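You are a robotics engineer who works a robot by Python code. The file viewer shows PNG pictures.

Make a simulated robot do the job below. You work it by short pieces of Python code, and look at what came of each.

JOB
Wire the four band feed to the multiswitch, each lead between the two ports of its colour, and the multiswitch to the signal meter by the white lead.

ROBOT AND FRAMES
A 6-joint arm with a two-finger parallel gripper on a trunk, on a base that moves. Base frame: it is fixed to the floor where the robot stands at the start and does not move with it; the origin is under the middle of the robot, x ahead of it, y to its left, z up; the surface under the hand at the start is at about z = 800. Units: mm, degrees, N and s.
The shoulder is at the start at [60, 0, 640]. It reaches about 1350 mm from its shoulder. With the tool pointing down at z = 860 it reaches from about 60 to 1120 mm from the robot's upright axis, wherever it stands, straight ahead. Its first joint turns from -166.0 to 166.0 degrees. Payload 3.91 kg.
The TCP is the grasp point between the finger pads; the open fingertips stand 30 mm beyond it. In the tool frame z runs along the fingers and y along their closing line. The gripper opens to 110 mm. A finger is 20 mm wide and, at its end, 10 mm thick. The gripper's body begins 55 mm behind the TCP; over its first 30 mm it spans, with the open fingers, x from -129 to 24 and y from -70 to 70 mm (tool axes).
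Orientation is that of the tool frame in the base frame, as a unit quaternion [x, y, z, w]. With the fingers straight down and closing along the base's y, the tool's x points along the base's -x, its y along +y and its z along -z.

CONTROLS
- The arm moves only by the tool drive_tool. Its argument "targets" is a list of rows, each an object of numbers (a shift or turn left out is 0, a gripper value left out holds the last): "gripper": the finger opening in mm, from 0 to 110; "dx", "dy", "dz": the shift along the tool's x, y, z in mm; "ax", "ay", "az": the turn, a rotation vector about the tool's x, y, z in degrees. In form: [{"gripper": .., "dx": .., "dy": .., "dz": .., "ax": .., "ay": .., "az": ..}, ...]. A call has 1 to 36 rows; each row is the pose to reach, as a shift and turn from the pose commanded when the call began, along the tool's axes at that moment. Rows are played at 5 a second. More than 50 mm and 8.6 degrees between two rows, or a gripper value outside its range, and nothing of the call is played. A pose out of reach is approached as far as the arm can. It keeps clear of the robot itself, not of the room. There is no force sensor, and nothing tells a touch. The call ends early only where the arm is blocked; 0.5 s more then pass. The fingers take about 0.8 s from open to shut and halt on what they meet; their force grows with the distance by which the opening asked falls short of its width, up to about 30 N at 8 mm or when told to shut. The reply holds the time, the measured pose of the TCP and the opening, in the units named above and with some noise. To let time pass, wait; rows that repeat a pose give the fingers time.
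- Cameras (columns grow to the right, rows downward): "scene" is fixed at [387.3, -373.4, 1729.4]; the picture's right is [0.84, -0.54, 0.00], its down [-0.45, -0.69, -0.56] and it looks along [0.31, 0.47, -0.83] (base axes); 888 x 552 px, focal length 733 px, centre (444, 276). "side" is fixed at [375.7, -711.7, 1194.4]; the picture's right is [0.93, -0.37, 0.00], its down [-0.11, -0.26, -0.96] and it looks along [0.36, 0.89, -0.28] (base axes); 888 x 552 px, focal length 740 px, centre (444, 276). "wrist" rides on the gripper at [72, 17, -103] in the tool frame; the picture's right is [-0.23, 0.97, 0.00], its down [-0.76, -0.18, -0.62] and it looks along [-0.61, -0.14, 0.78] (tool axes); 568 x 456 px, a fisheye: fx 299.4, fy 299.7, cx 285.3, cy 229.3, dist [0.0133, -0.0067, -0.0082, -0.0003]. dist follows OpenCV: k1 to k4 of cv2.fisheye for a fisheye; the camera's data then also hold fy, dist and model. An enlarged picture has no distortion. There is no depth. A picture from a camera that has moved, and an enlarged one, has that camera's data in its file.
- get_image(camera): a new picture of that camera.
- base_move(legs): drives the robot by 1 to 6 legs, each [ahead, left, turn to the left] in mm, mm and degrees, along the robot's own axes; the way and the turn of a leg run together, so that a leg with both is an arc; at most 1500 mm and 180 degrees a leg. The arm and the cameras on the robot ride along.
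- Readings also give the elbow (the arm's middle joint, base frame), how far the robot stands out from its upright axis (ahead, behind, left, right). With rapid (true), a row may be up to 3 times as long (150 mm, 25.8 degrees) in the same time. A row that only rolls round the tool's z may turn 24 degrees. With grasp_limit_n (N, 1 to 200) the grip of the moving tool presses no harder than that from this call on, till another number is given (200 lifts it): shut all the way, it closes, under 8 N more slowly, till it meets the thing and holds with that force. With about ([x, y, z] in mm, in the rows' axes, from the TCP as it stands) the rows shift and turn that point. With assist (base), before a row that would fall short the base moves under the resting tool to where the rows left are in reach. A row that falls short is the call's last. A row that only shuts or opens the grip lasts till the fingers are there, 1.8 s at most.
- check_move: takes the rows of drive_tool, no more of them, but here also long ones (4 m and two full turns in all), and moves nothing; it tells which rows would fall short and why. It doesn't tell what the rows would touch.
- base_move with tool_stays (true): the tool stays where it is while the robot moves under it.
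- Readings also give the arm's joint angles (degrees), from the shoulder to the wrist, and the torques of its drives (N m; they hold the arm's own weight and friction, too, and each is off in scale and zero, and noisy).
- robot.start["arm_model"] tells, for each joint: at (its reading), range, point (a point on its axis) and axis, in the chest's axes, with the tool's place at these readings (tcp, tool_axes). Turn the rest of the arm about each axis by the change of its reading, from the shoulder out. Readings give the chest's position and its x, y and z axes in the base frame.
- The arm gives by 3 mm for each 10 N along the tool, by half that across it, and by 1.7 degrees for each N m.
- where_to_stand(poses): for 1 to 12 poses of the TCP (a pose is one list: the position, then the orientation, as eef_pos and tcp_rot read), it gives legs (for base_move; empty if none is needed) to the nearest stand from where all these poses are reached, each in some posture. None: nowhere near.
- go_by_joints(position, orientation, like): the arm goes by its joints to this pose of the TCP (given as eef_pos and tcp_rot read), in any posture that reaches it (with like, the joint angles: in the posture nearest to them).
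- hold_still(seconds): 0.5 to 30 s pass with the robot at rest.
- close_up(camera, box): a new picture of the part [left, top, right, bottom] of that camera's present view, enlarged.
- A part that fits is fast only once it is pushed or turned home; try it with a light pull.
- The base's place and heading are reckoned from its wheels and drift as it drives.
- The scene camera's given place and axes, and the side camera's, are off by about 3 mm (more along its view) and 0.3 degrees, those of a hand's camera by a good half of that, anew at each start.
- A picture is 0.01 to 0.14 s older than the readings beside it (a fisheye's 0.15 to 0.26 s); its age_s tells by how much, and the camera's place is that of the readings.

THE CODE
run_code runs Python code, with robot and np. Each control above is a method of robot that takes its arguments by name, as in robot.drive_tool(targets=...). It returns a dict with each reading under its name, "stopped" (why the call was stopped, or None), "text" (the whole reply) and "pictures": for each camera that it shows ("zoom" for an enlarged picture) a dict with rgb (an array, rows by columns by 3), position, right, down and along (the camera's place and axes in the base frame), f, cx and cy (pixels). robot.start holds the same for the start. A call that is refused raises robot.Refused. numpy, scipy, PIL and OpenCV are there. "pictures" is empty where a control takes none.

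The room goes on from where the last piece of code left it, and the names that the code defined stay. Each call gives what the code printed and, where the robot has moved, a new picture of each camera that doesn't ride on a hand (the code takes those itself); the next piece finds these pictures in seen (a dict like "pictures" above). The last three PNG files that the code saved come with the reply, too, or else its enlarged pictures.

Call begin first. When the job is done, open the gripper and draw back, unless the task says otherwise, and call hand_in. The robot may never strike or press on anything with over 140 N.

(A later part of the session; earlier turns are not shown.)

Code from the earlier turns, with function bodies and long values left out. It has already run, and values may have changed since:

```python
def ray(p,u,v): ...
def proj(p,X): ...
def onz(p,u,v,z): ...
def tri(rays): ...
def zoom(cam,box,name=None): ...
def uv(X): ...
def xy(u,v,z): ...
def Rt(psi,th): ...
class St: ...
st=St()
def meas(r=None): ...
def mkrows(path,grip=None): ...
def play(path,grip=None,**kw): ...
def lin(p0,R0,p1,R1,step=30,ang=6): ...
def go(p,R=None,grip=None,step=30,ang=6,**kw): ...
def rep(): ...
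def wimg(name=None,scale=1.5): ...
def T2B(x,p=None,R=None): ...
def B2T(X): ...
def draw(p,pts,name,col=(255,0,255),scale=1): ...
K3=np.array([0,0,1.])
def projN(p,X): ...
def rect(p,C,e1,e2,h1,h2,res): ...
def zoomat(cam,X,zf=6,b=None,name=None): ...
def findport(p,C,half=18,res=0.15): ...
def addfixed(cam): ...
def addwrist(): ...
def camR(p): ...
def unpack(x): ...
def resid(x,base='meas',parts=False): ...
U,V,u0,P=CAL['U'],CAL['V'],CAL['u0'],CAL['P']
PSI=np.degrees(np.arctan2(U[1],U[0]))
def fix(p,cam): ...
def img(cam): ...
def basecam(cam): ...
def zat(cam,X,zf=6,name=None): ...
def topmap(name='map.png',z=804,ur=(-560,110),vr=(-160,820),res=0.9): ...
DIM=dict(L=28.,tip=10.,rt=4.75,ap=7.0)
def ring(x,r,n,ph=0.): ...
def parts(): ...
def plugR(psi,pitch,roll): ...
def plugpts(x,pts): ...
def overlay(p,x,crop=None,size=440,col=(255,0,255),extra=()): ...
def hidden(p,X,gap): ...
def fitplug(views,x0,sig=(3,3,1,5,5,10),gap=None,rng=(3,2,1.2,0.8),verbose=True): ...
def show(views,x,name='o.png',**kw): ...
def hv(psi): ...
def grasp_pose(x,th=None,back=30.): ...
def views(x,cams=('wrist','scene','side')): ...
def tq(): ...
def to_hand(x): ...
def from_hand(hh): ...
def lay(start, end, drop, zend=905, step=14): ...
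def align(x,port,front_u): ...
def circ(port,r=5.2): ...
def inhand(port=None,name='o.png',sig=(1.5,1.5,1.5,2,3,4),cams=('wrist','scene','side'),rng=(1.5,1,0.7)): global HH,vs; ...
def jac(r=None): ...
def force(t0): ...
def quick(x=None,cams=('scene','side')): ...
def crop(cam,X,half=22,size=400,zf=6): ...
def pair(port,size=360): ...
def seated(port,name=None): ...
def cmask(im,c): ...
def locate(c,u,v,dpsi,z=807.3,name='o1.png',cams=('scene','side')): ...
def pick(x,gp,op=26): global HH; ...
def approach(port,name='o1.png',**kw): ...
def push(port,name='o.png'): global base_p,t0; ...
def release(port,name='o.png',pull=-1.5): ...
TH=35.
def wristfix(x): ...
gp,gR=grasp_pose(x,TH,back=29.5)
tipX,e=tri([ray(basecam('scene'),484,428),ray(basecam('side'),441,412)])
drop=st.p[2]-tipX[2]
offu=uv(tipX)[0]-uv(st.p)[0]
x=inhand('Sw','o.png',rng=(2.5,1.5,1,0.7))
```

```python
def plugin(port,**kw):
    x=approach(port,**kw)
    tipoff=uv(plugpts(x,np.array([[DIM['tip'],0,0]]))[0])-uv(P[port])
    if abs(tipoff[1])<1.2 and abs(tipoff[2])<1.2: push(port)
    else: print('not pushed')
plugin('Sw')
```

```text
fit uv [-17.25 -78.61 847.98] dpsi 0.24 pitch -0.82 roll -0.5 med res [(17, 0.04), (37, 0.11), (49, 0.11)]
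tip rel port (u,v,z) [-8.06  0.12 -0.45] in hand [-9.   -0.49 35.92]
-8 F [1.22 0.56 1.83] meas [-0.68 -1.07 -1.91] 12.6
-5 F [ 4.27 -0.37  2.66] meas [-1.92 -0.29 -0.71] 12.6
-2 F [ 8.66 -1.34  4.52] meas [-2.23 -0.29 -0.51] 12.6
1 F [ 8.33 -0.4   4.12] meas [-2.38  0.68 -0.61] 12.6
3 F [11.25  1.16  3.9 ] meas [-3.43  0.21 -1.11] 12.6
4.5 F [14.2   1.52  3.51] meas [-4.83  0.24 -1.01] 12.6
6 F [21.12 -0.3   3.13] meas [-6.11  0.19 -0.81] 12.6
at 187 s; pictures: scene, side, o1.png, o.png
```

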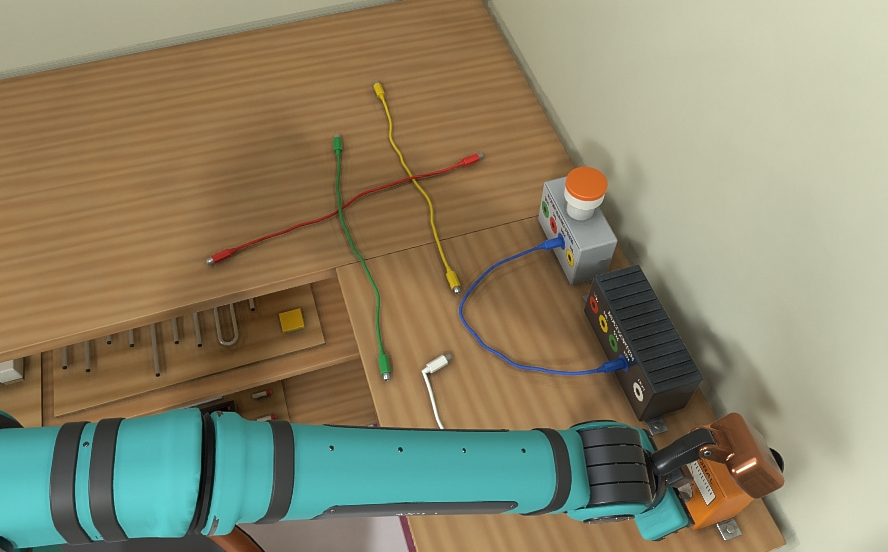

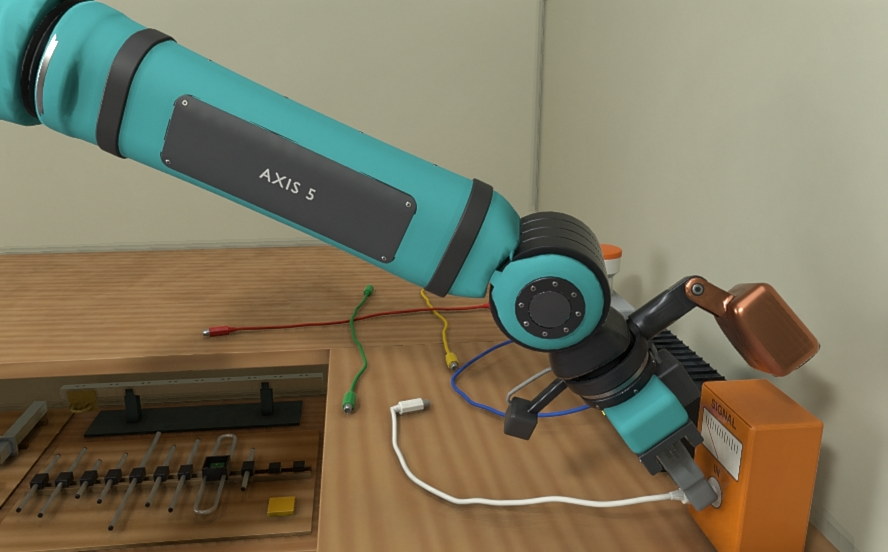

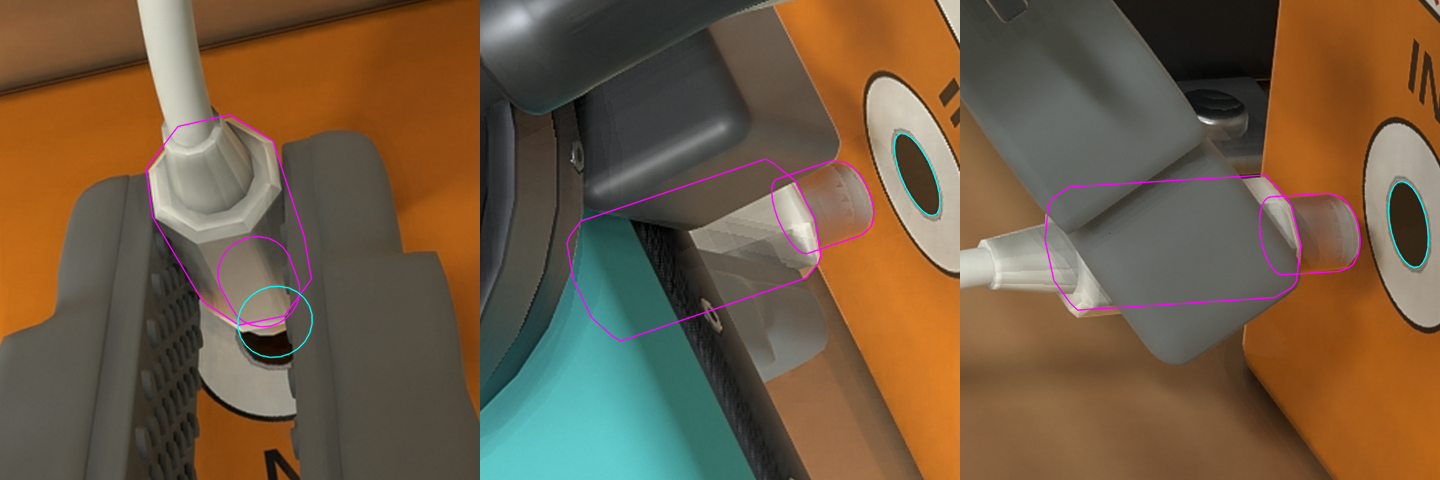

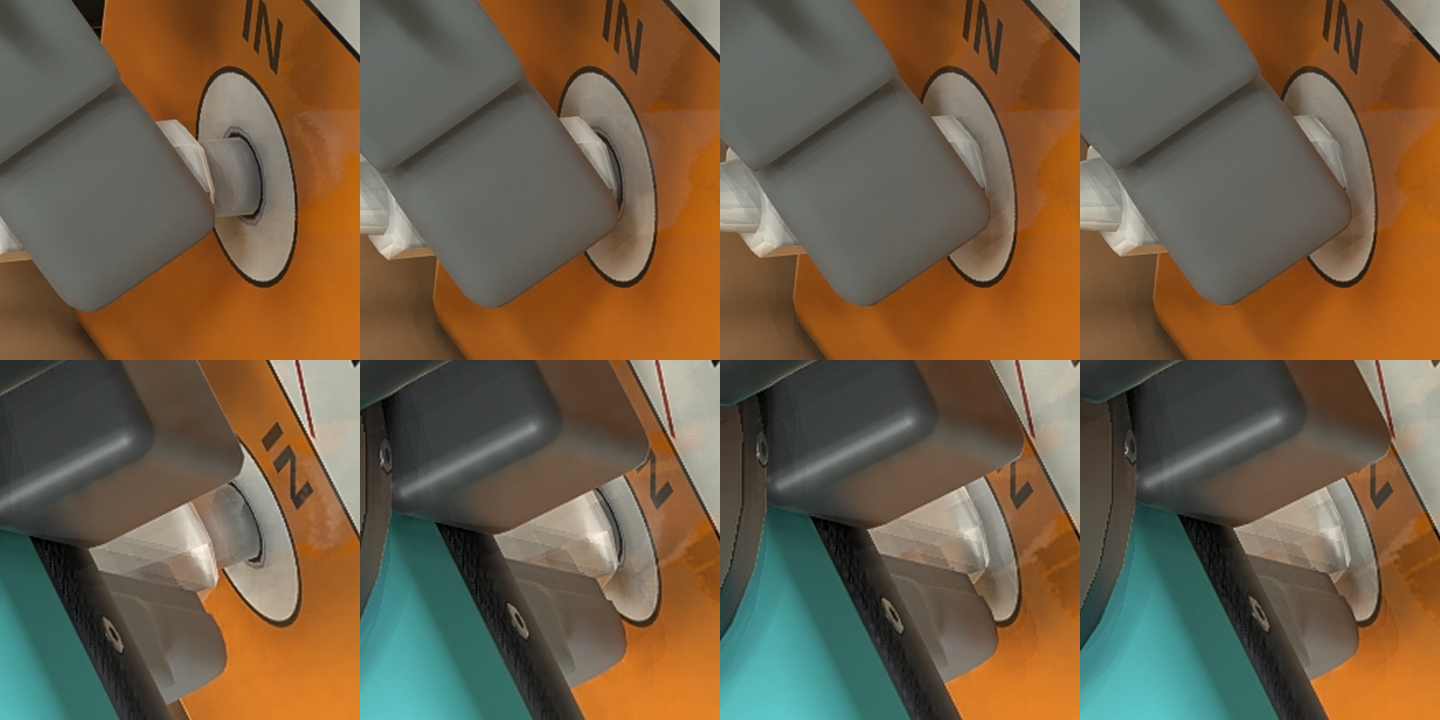

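```python
release('Sw')
go(xy(-150,-90,1000),step=20)
topmap()
c0=uv(onz(basecam('scene'),437,364,807));print(c0)
x=locate('w',c0[0],c0[1],15)
```

```text
0.3 F [6.63 0.39 4.43] meas [-0.63  0.24 -1.01] 12.6
-1.5 F [-2.06 -0.14  4.25] meas [ 0.98  0.18 -1.31] 12.6
4.5 F [11.23  1.77  3.24] meas [-4.93  0.21 -1.11] 12.6
0.7 F [1.97 1.49 3.87] meas [-1.13  0.21 -1.21] 12.6
Sw front [-0.29 -0.04 -0.04] yaw 0.1 pitch 0.8 roll -3.7
[-231.66  192.28  807.  ]
fit uv [-218.6   195.4   807.86] dpsi 15.49 pitch -0.16 roll 0.7 med res [(122, 0.07), (121, 0.06)]
at 195 s; pictures: scene, side, o.png, map.png, o1.png
```

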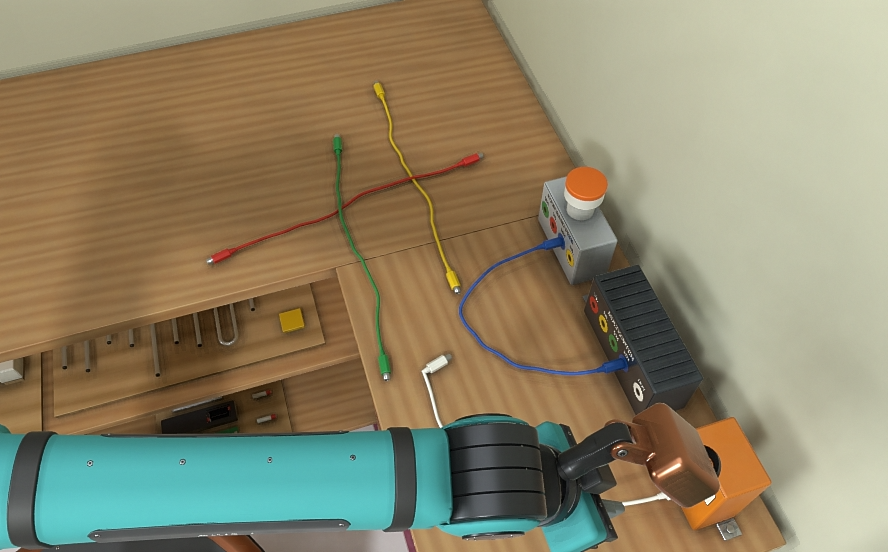

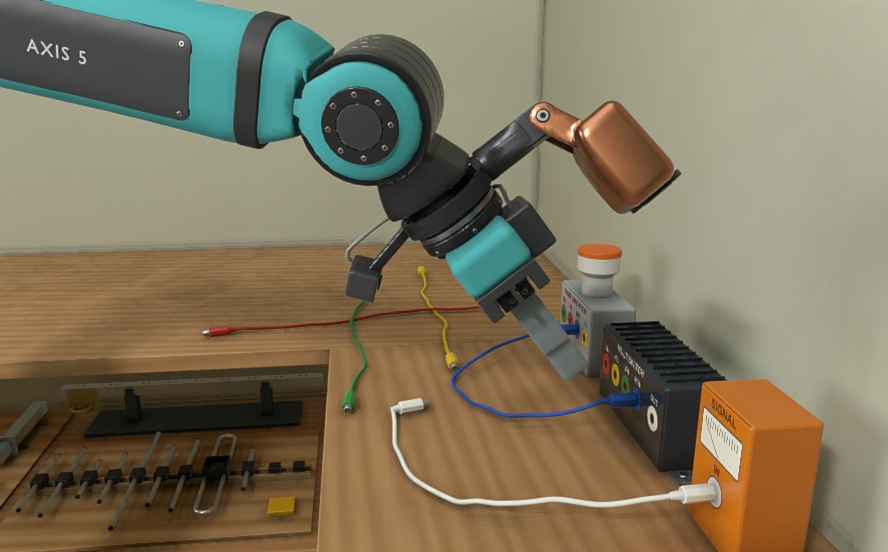

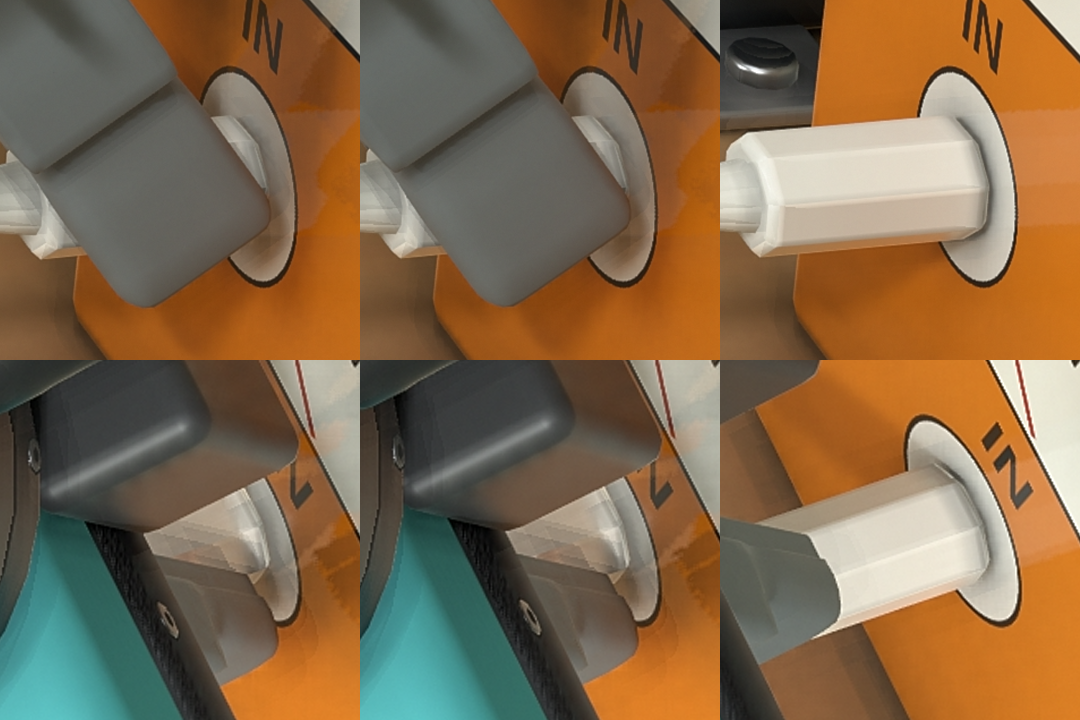

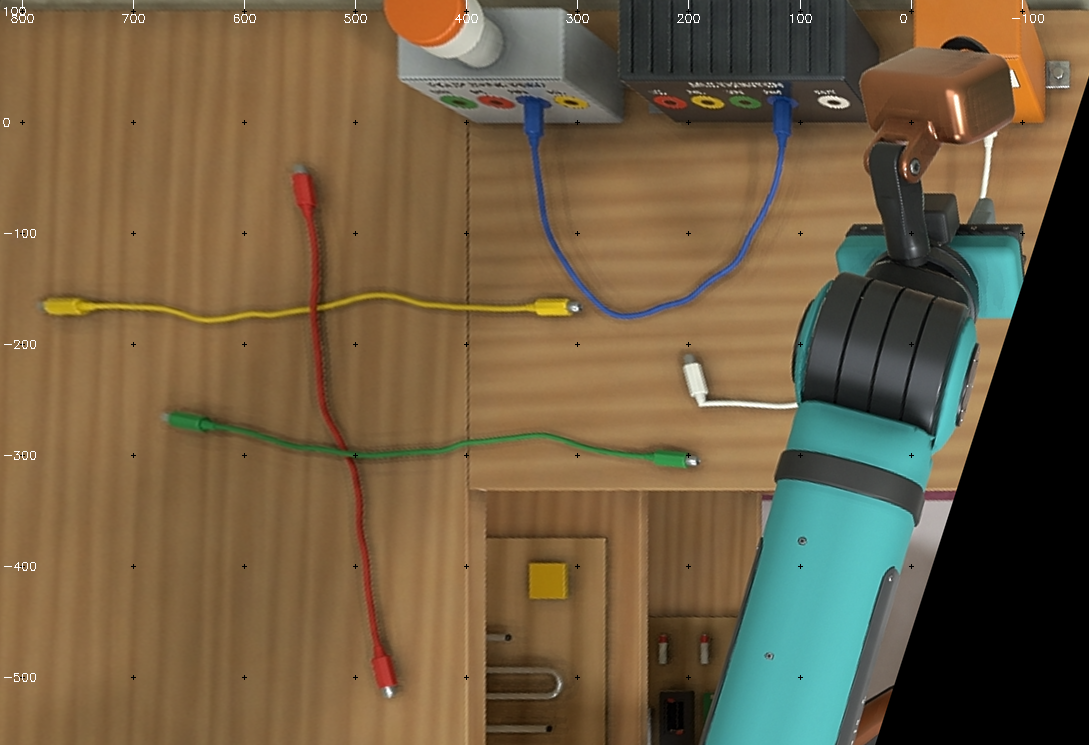

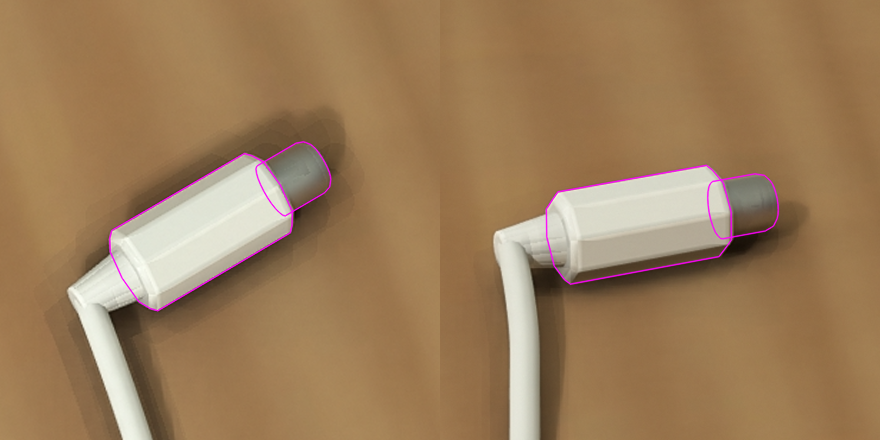

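```python
TH=40.
def hover(x,back=30.5,op=28,name='o2.png'):
    gp,gR=grasp_pose(x,TH,back=back)
    c=robot.check_move(targets=mkrows([(gp+[0,0,100],gR),(gp,gR)]))['text']
    if 'every row' not in c: print(c); raise RuntimeError
    go(gp+[0,0,100],gR,grip=op);go(gp+[0,0,20],step=20);st.last=robot.hold_still(seconds=0.5)
    x=wristfix(x);show(views(x),x,name);return x,grasp_pose(x,TH,back=back)[0]
x,gp=hover(x)
pick(x,gp,op=24)
go(xy(-190,150,900),Rt(PSI,TH),step=12,ang=4)
go(xy(-120,70,900),step=12)
go(xy(-85,53,885),step=12);st.last=robot.hold_still(seconds=0.5);rep()
x=inhand('Mw','o.png',rng=(2.5,1.5,1,0.7))
```

```text
fit uv [-218.71  194.32  807.58] dpsi 15.56 pitch -0.27 roll -0.8 med res [(93, 0.03)]
side shift -1.0049116717734587 dz -0.2879066813072768
t 202.5 uv [-248.29  187.78  830.  ] err [-0.16  1.59 -0.21] rot err [-0.01 -0.13 -0.09] gap 12.7 q [-3.8, -11.4, 0.0, 132.3, -6.8, 19.1, 9.1]
t 210.0 uv [-85.58  53.91 884.5 ] err [-0.33  1.03 -0.5 ] rot err [-0.15 -0.1  -0.06] gap 12.7 q [11.1, -0.4, 0.0, 115.5, -6.6, 24.9, 9.1]
fit uv [-54.67  52.6  862.44] dpsi -0.54 pitch 0.53 roll 1.6 med res [(15, 0.05), (37, 0.09), (58, 0.05)]
tip rel port (u,v,z) [-45.47  -0.87  14.23] in hand [-8.74 -0.4  36.77]
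at 210 s; pictures: scene, side, o2.png, o.png
```

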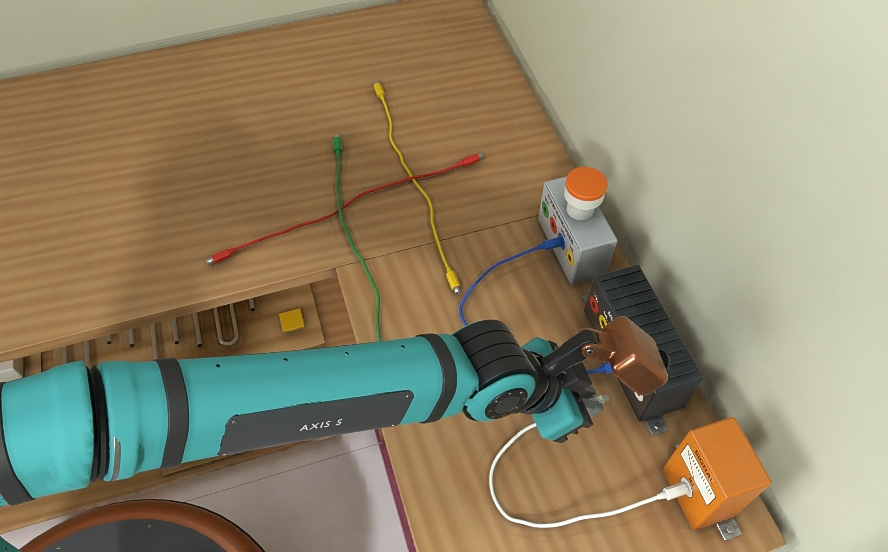

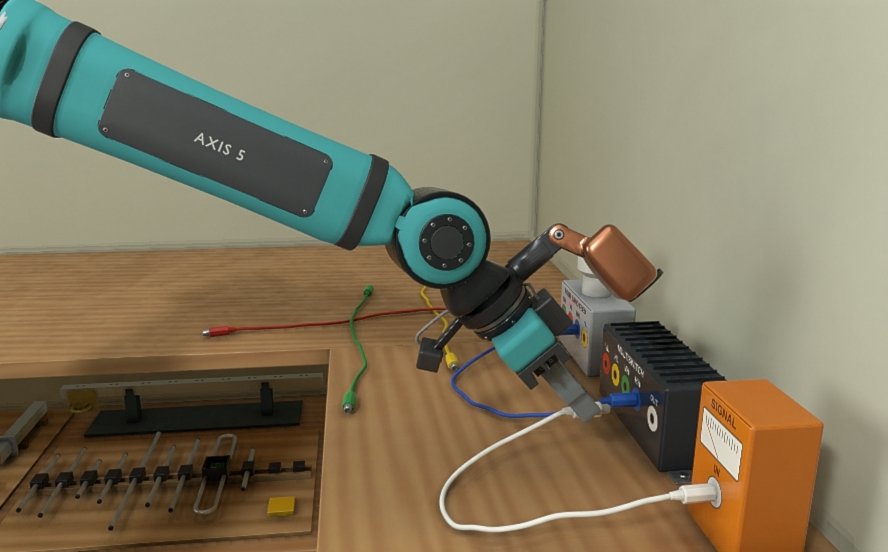

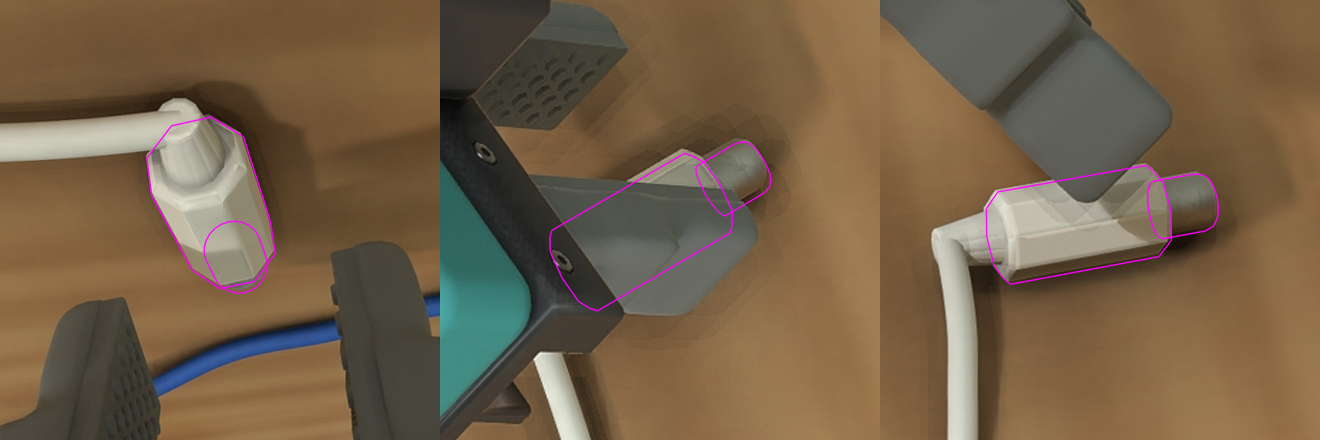

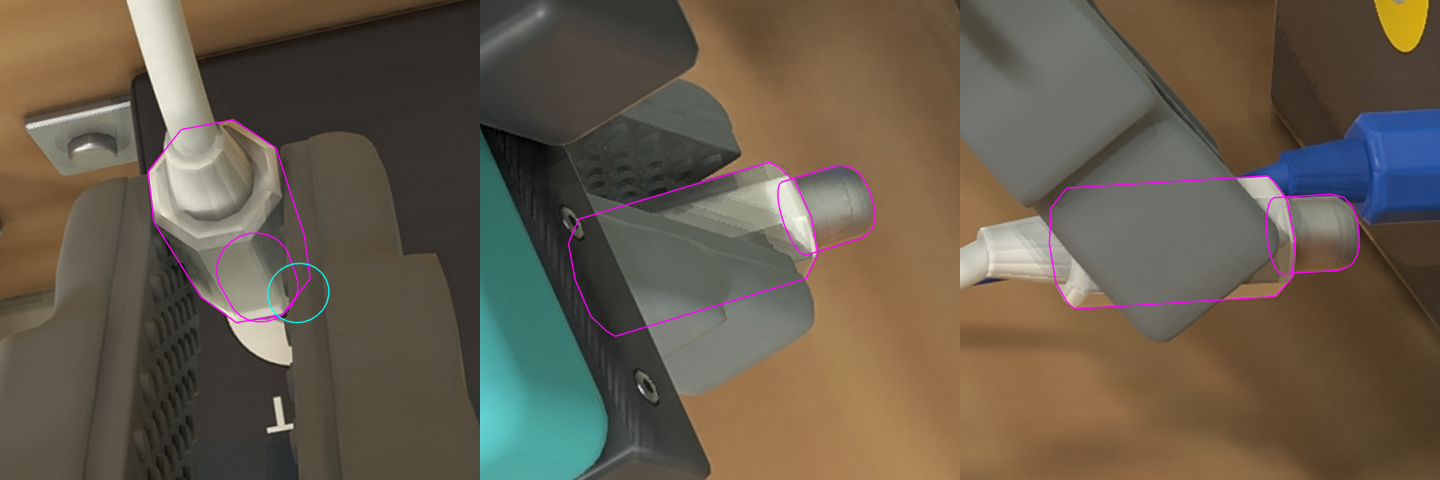

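```python
plugin('Mw')
```

```text
fit uv [-16.36  53.67 848.2 ] dpsi 0.09 pitch -0.15 roll 1.8 med res [(16, 0.05), (36, 0.05), (60, 0.06)]
tip rel port (u,v,z) [-7.16  0.3  -0.12] in hand [-9.17 -0.12 37.26]
-8 F [ 2.13 -0.62 -2.6 ] meas [-1.02  0.72 -0.25] 12.6
-5 F [2.92 1.05 0.02] meas [-0.93  0.41 -0.45] 12.6
-2 F [ 7.57  0.02 -1.45] meas [-2.68  0.75  0.35] 12.6
1 F [ 7.38  0.04 -0.58] meas [-2.11  0.57  0.25] 12.6
3 F [ 7.56 -0.48 -0.53] meas [-2.37  1.03  0.85] 12.6
4.5 F [11.39  0.56 -0.52] meas [-3.46  1.04  0.85] 12.6
6 F [16.81  1.52  0.65] meas [-4.86  1.07  1.05] 12.6
at 218 s; pictures: scene, side, o1.png, o.png
```

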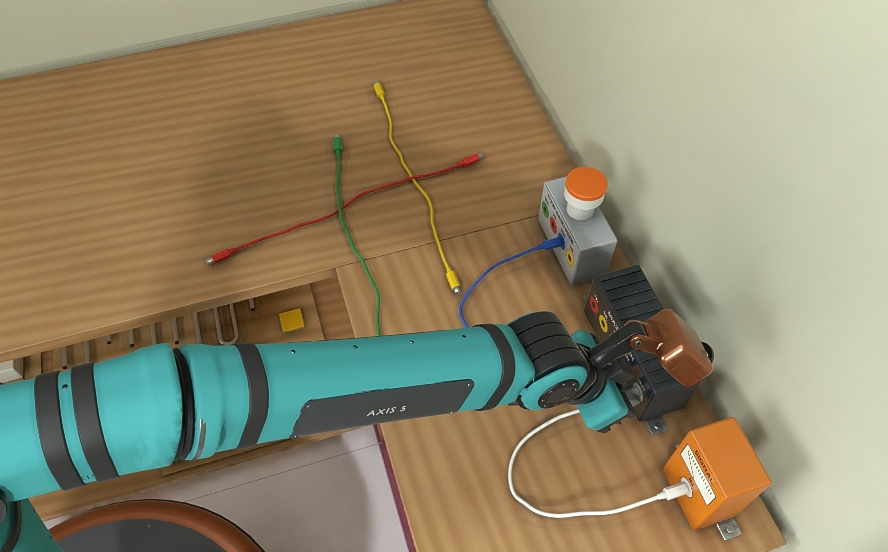

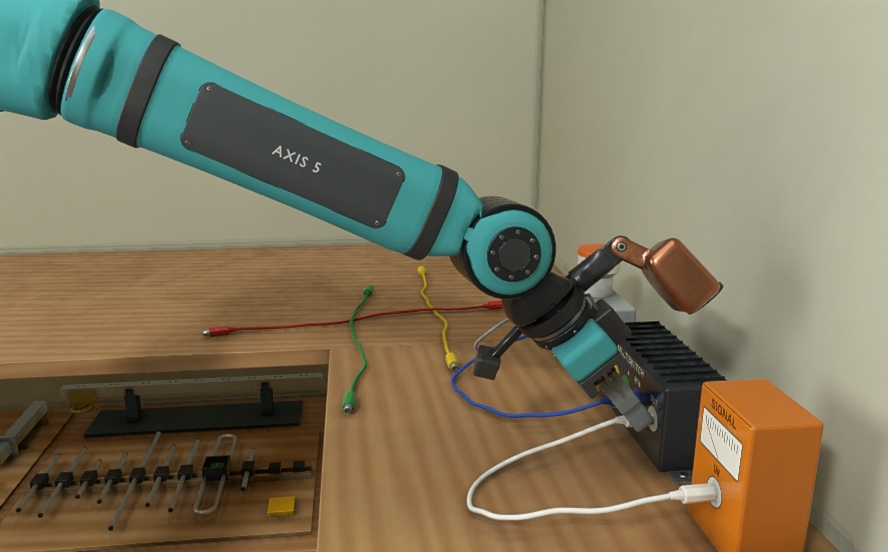

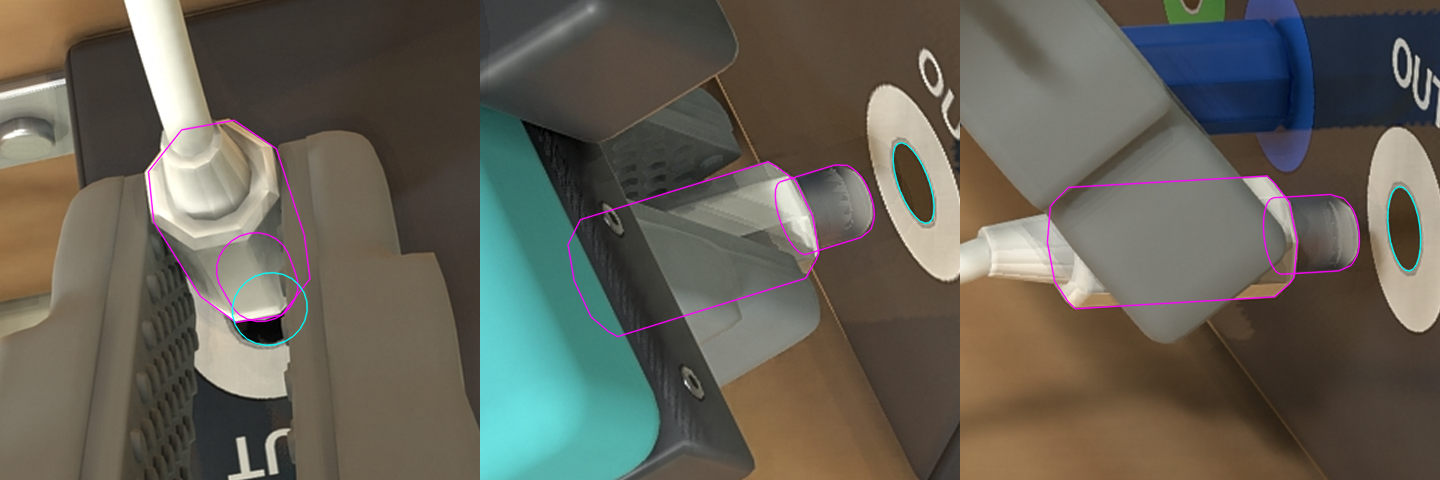

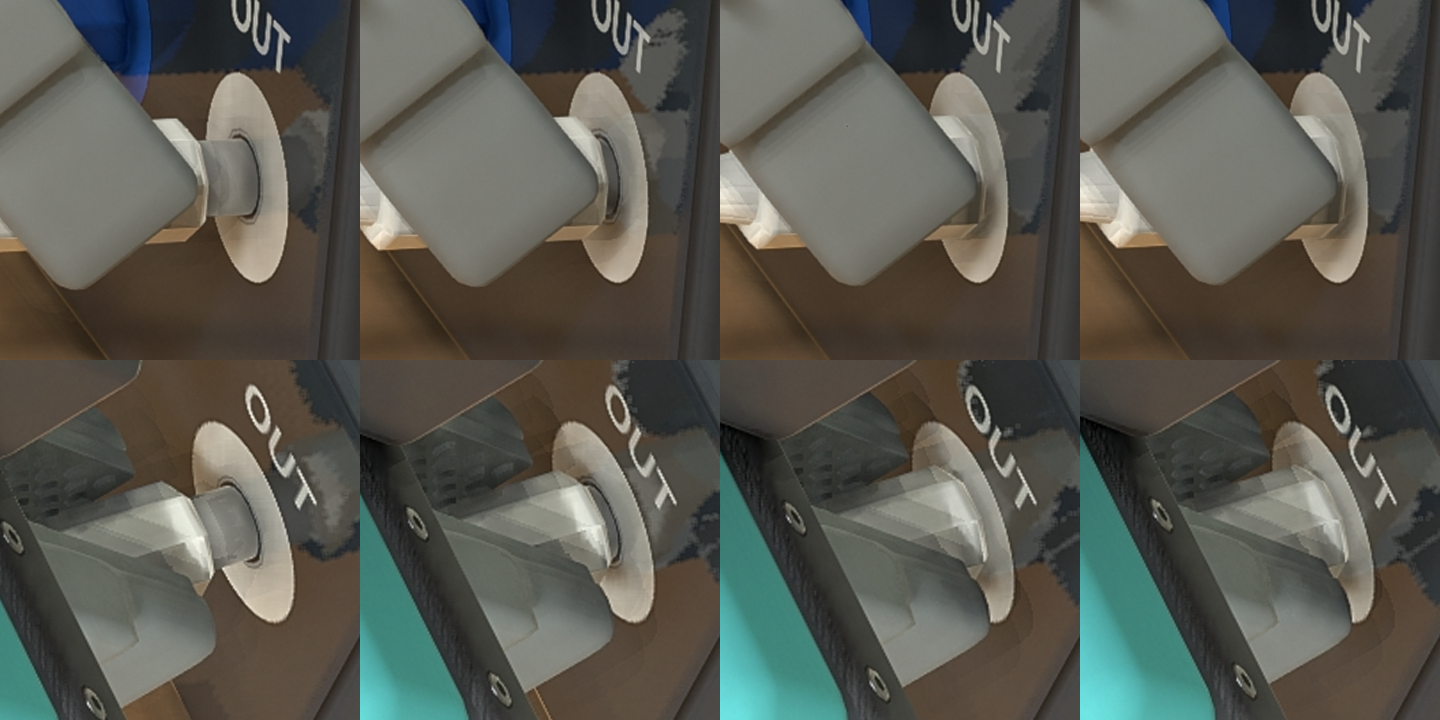

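```python
release('Mw')
go(xy(-200,-100,1050),step=30)
topmap()
x=locate('g',-268,652,80)
```

```text
0.3 F [1.76 0.84 0.17] meas [0.65 1.01 0.75] 12.6
-1.5 F [-5.69 -1.01 -0.93] meas [2.35 0.99 0.55] 12.6
4.5 F [11.62  0.66  0.44] meas [-3.46  1.04  0.85] 12.6
0.7 F [ 1.45  0.09 -0.18] meas [0.25 1.01 0.75] 12.6
Mw front [-0.24  0.02 -0.01] yaw 0.3 pitch -0.3 roll -1.8
fit uv [-266.6   657.97  807.66] dpsi 79.70 pitch -2.12 roll 1.9 med res [(100, 0.08), (70, 0.13)]
at 227 s; pictures: scene, side, o.png, map.png, o1.png
```

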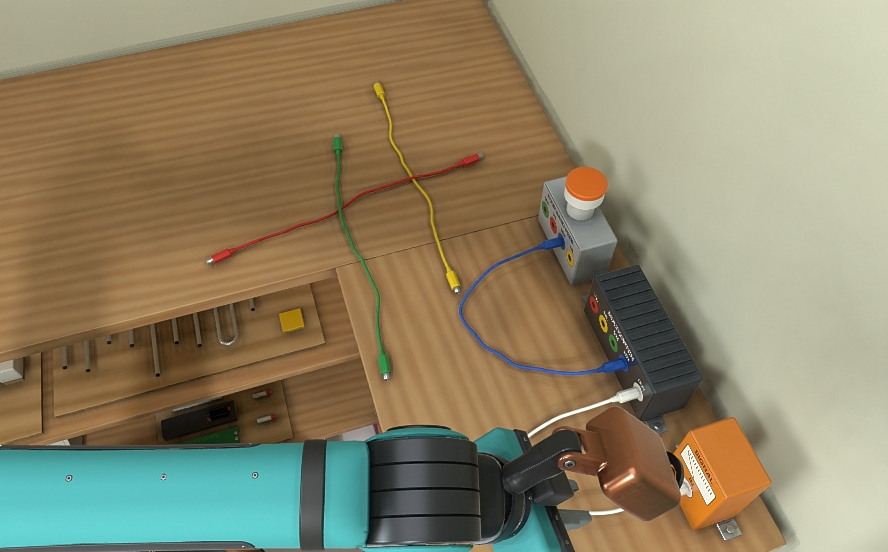

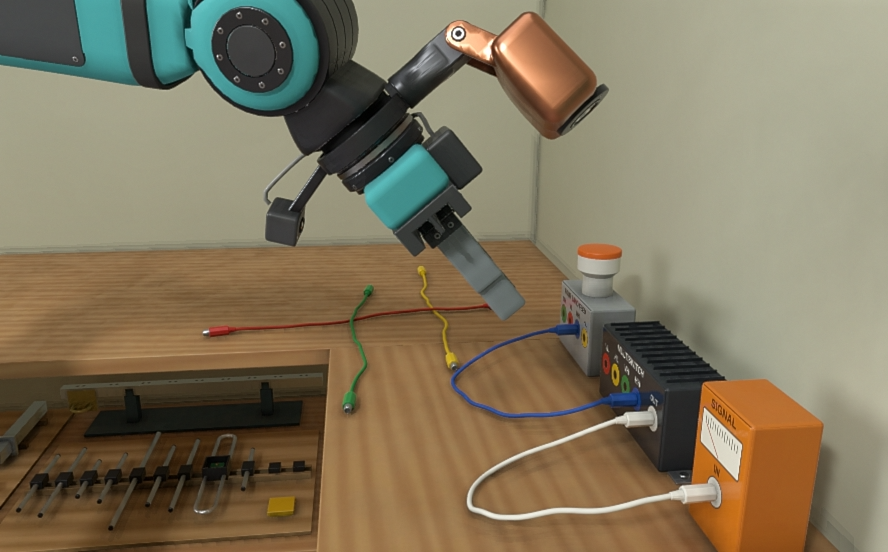

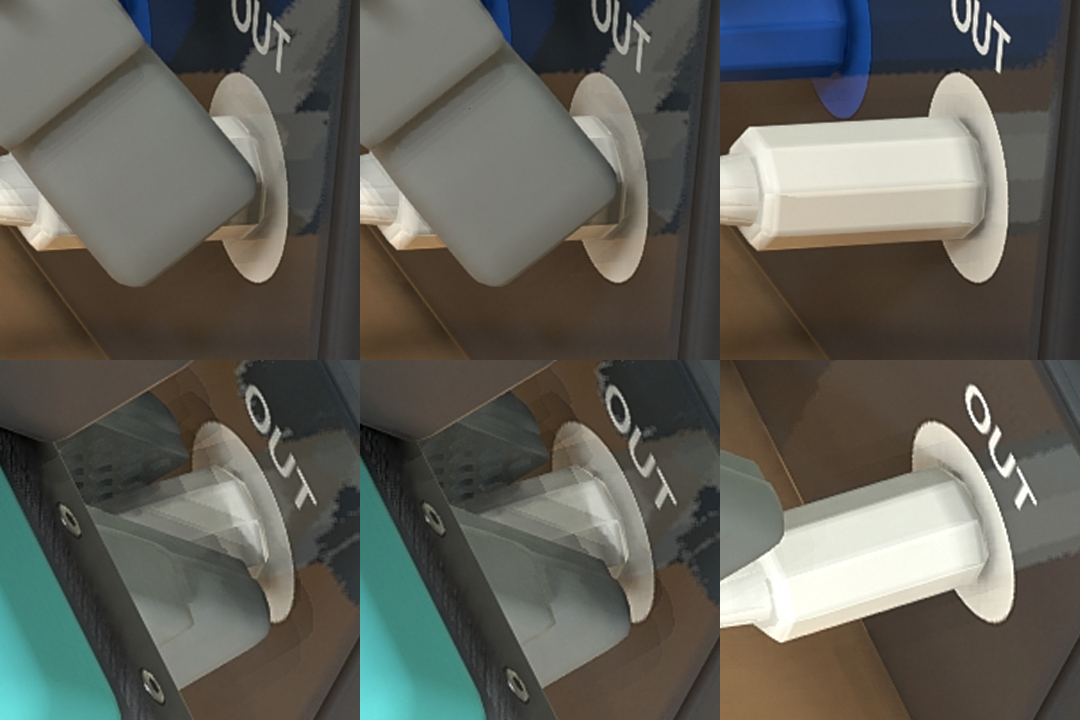

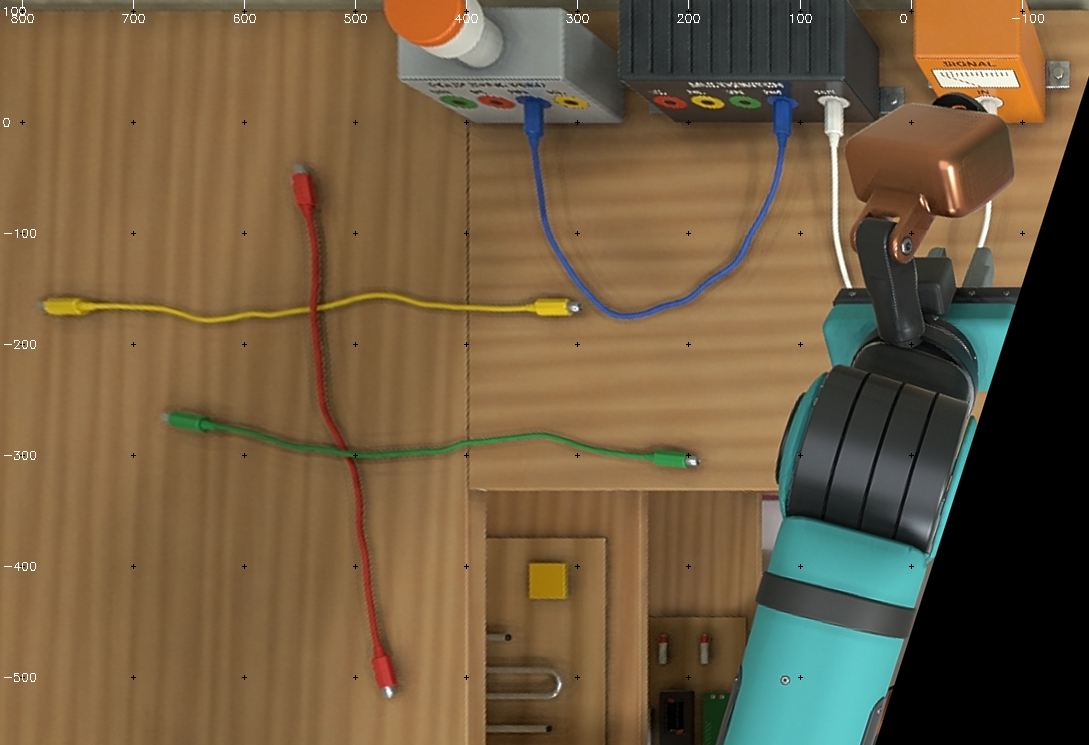

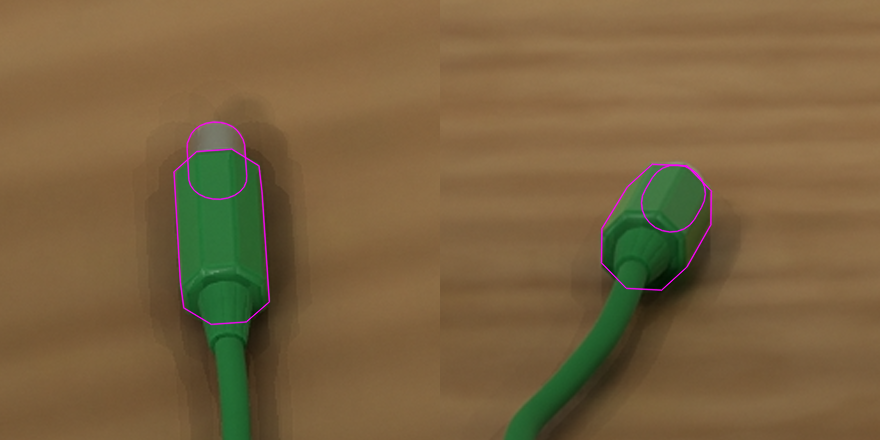

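```python
go(xy(-230,400,1020),Rt(PSI+40,TH))
x,gp=hover(x)
pick(x,gp)
go(xy(-240,630,1020),step=12)
go(xy(-215,560,1150),Rt(PSI+65,TH),step=12,ang=4)
go(xy(-190,450,1240),Rt(PSI+40,TH),step=12,ang=4)
go(xy(-170,370,1305),Rt(PSI,TH),step=10,ang=4);robot.hold_still(seconds=1)
go(xy(-155,60,1305),step=15);st.last=robot.hold_still(seconds=2);rep()
```

```text
fit uv [-267.14  658.06  807.23] dpsi 79.30 pitch -0.75 roll -1.0 med res [(89, 0.08)]
side shift 0.5489220149275295 dz -0.43456780952033114
t 239.3 uv [-272.43  629.54  829.7 ] err [ 0.54  1.39 -0.51] rot err [-0.27  0.   -0.06] gap 12.3 q [-30.2, 12.5, 0.0, 105.7, 40.6, 33.7, -63.2]
t 261.6 uv [-154.53   60.03 1305.4 ] err [ 0.46 -0.09  0.4 ] rot err [ 0.23 -0.01 -0.04] gap 12.2 q [9.9, -5.5, 0.0, 75.6, -3.3, 69.8, 5.2]
at 262 s; pictures: scene, side, o2.png
```

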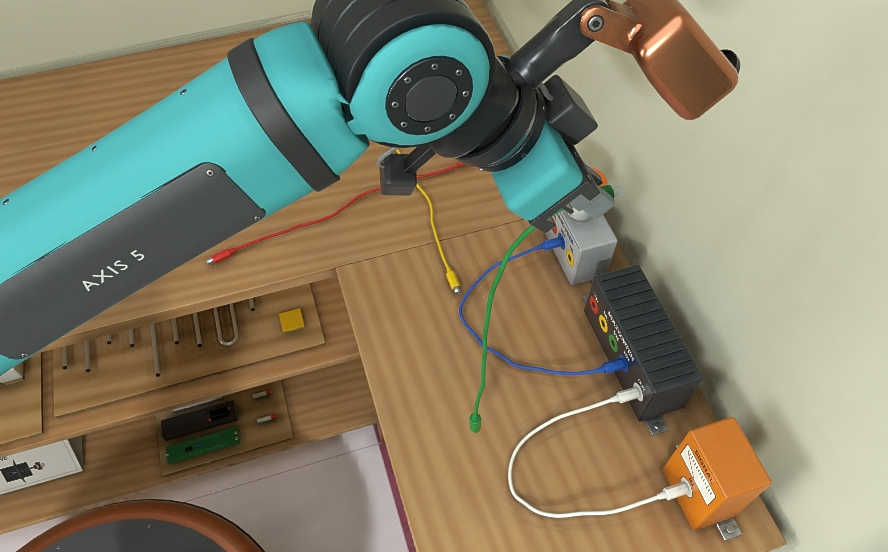

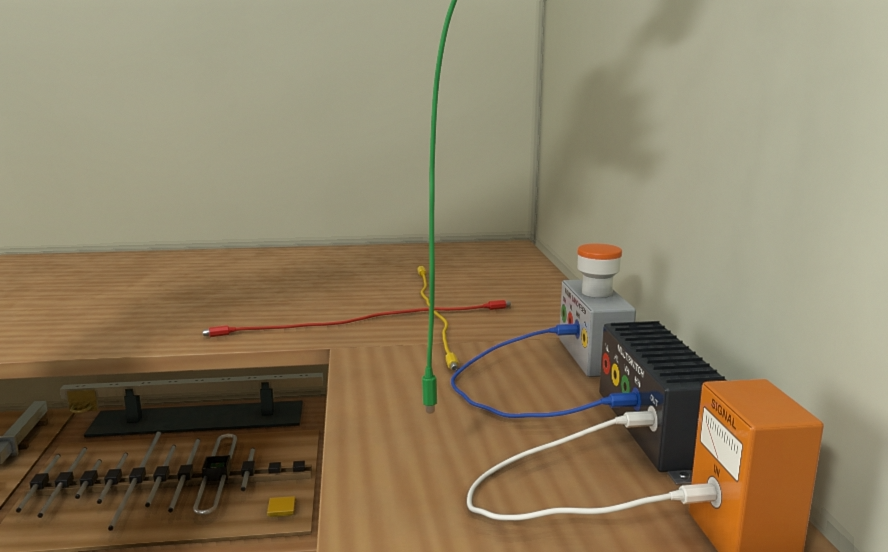

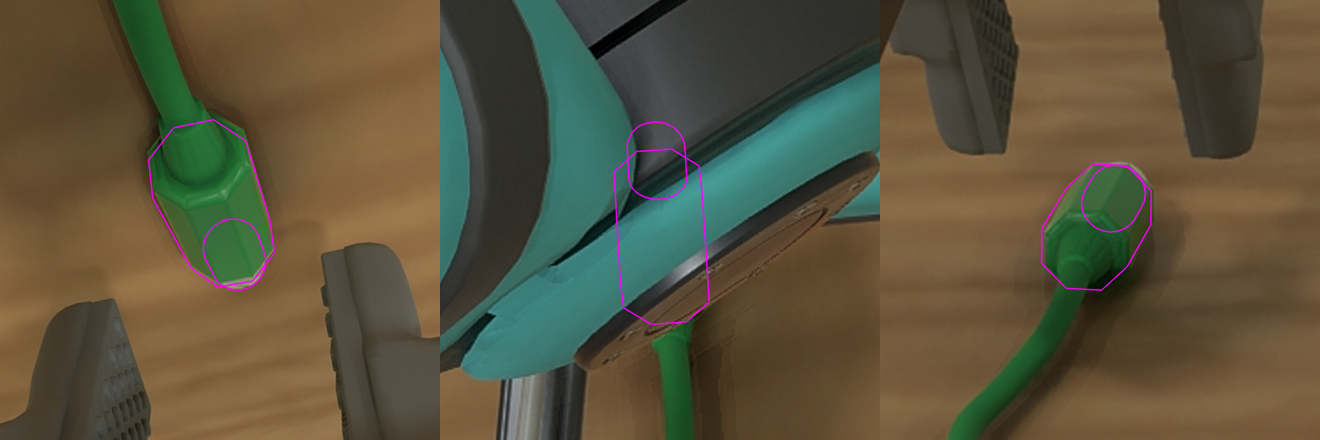

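```python
tipX,e=tri([ray(basecam('scene'),475,431),ray(basecam('side'),430,413)]);print(uv(tipX),e)
drop=st.p[2]-tipX[2];offu=uv(tipX)[0]-uv(st.p)[0];print(drop,offu)
lay((-222-offu,45),(-105,374),drop)
go(xy(-85,374,890),step=10);st.last=robot.hold_still(seconds=0.5);rep()
x=inhand('Fg','o.png',rng=(2.5,1.5,1,0.7))
```

```text
[-222.64   61.14  864.4 ] [0.05, 0.05]
440.60406019659627 -67.64191879141674
t 276.1 uv [-83.77 374.77 890.1 ] err [1.39 0.42 0.1 ] rot err [ 0.12  0.01 -0.08] gap 12.2 q [-17.6, 8.9, 0.0, 103.7, -34.9, 37.2, 55.3]
fit uv [-54.83 374.39 868.43] dpsi -0.31 pitch -0.14 roll 1.0 med res [(16, 0.13), (37, 0.1), (63, 0.11)]
tip rel port (u,v,z) [-45.63  -0.16  20.11] in hand [-9.24  0.39 35.92]
at 276 s; pictures: scene, side, o.png
```

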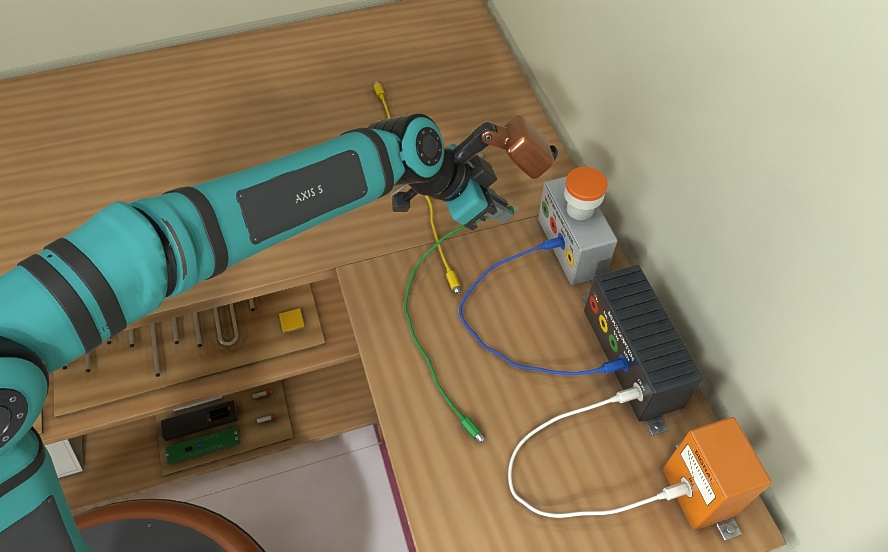

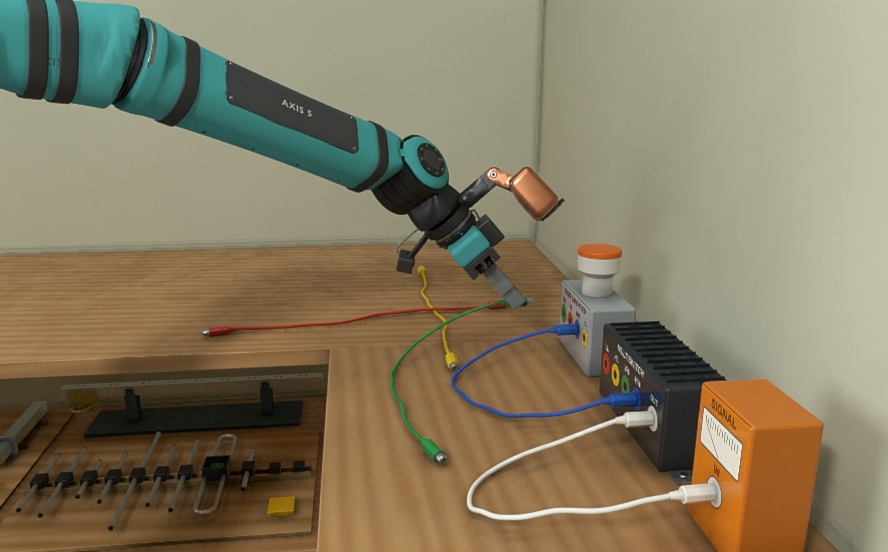

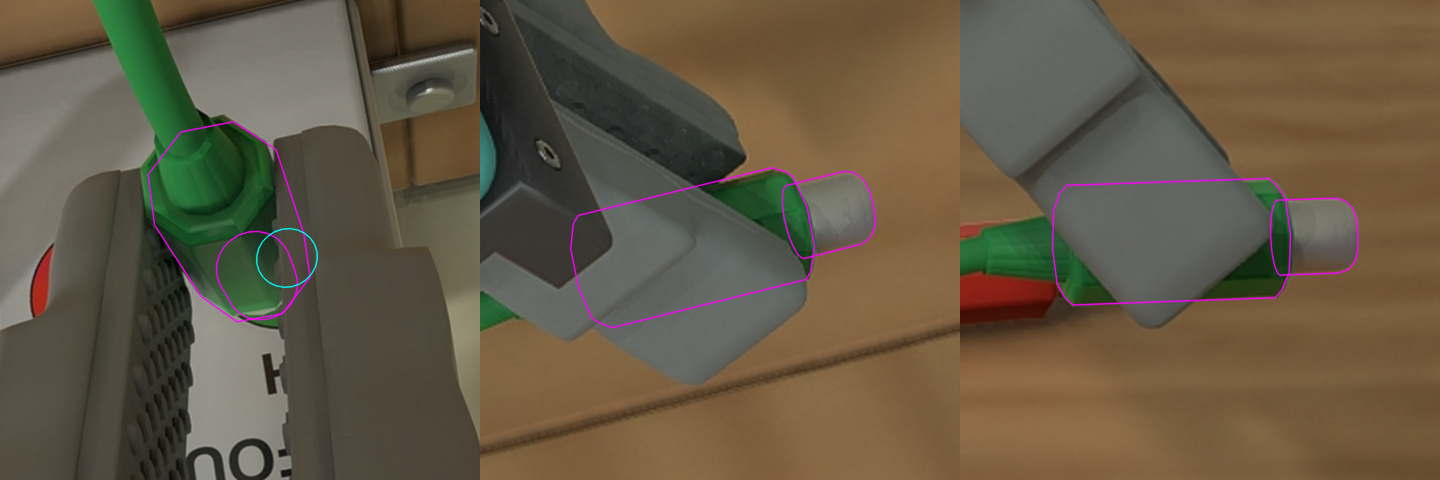

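```python
p,R=align(x,'Fg',6);print('housing low point',uv(p+R.apply([-95,-30,-49.4])))
plugin('Fg')
```

```text
housing low point [ 16.73 344.17 968.8 ]
fit uv [-16.92 374.23 848.11] dpsi -0.39 pitch -0.22 roll -0.2 med res [(15, 0.09), (38, 0.07), (63, 0.08)]
tip rel port (u,v,z) [-7.72 -0.33 -0.22] in hand [-9.18  0.12 36.11]
-8 F [2.39 2.38 0.85] meas [-0.84  1.44  0.13] 12.2
-5 F [ 4.79  1.95 -0.2 ] meas [-2.15  0.14 -0.57] 12.2
-2 F [8.65 2.53 0.79] meas [-3.05  0.8   0.43] 12.2
1 F [9.12 3.15 0.29] meas [-1.92  0.46  0.93] 12.2
3 F [9.67 3.73 1.57] meas [-2.95  0.72  0.63] 12.2
4.5 F [14.19  4.58  1.28] meas [-4.35  0.75  0.73] 12.2
6 F [18.09  6.71  2.32] meas [-5.66  0.8   0.83] 12.2
at 284 s; pictures: scene, side, o1.png, o.png
```

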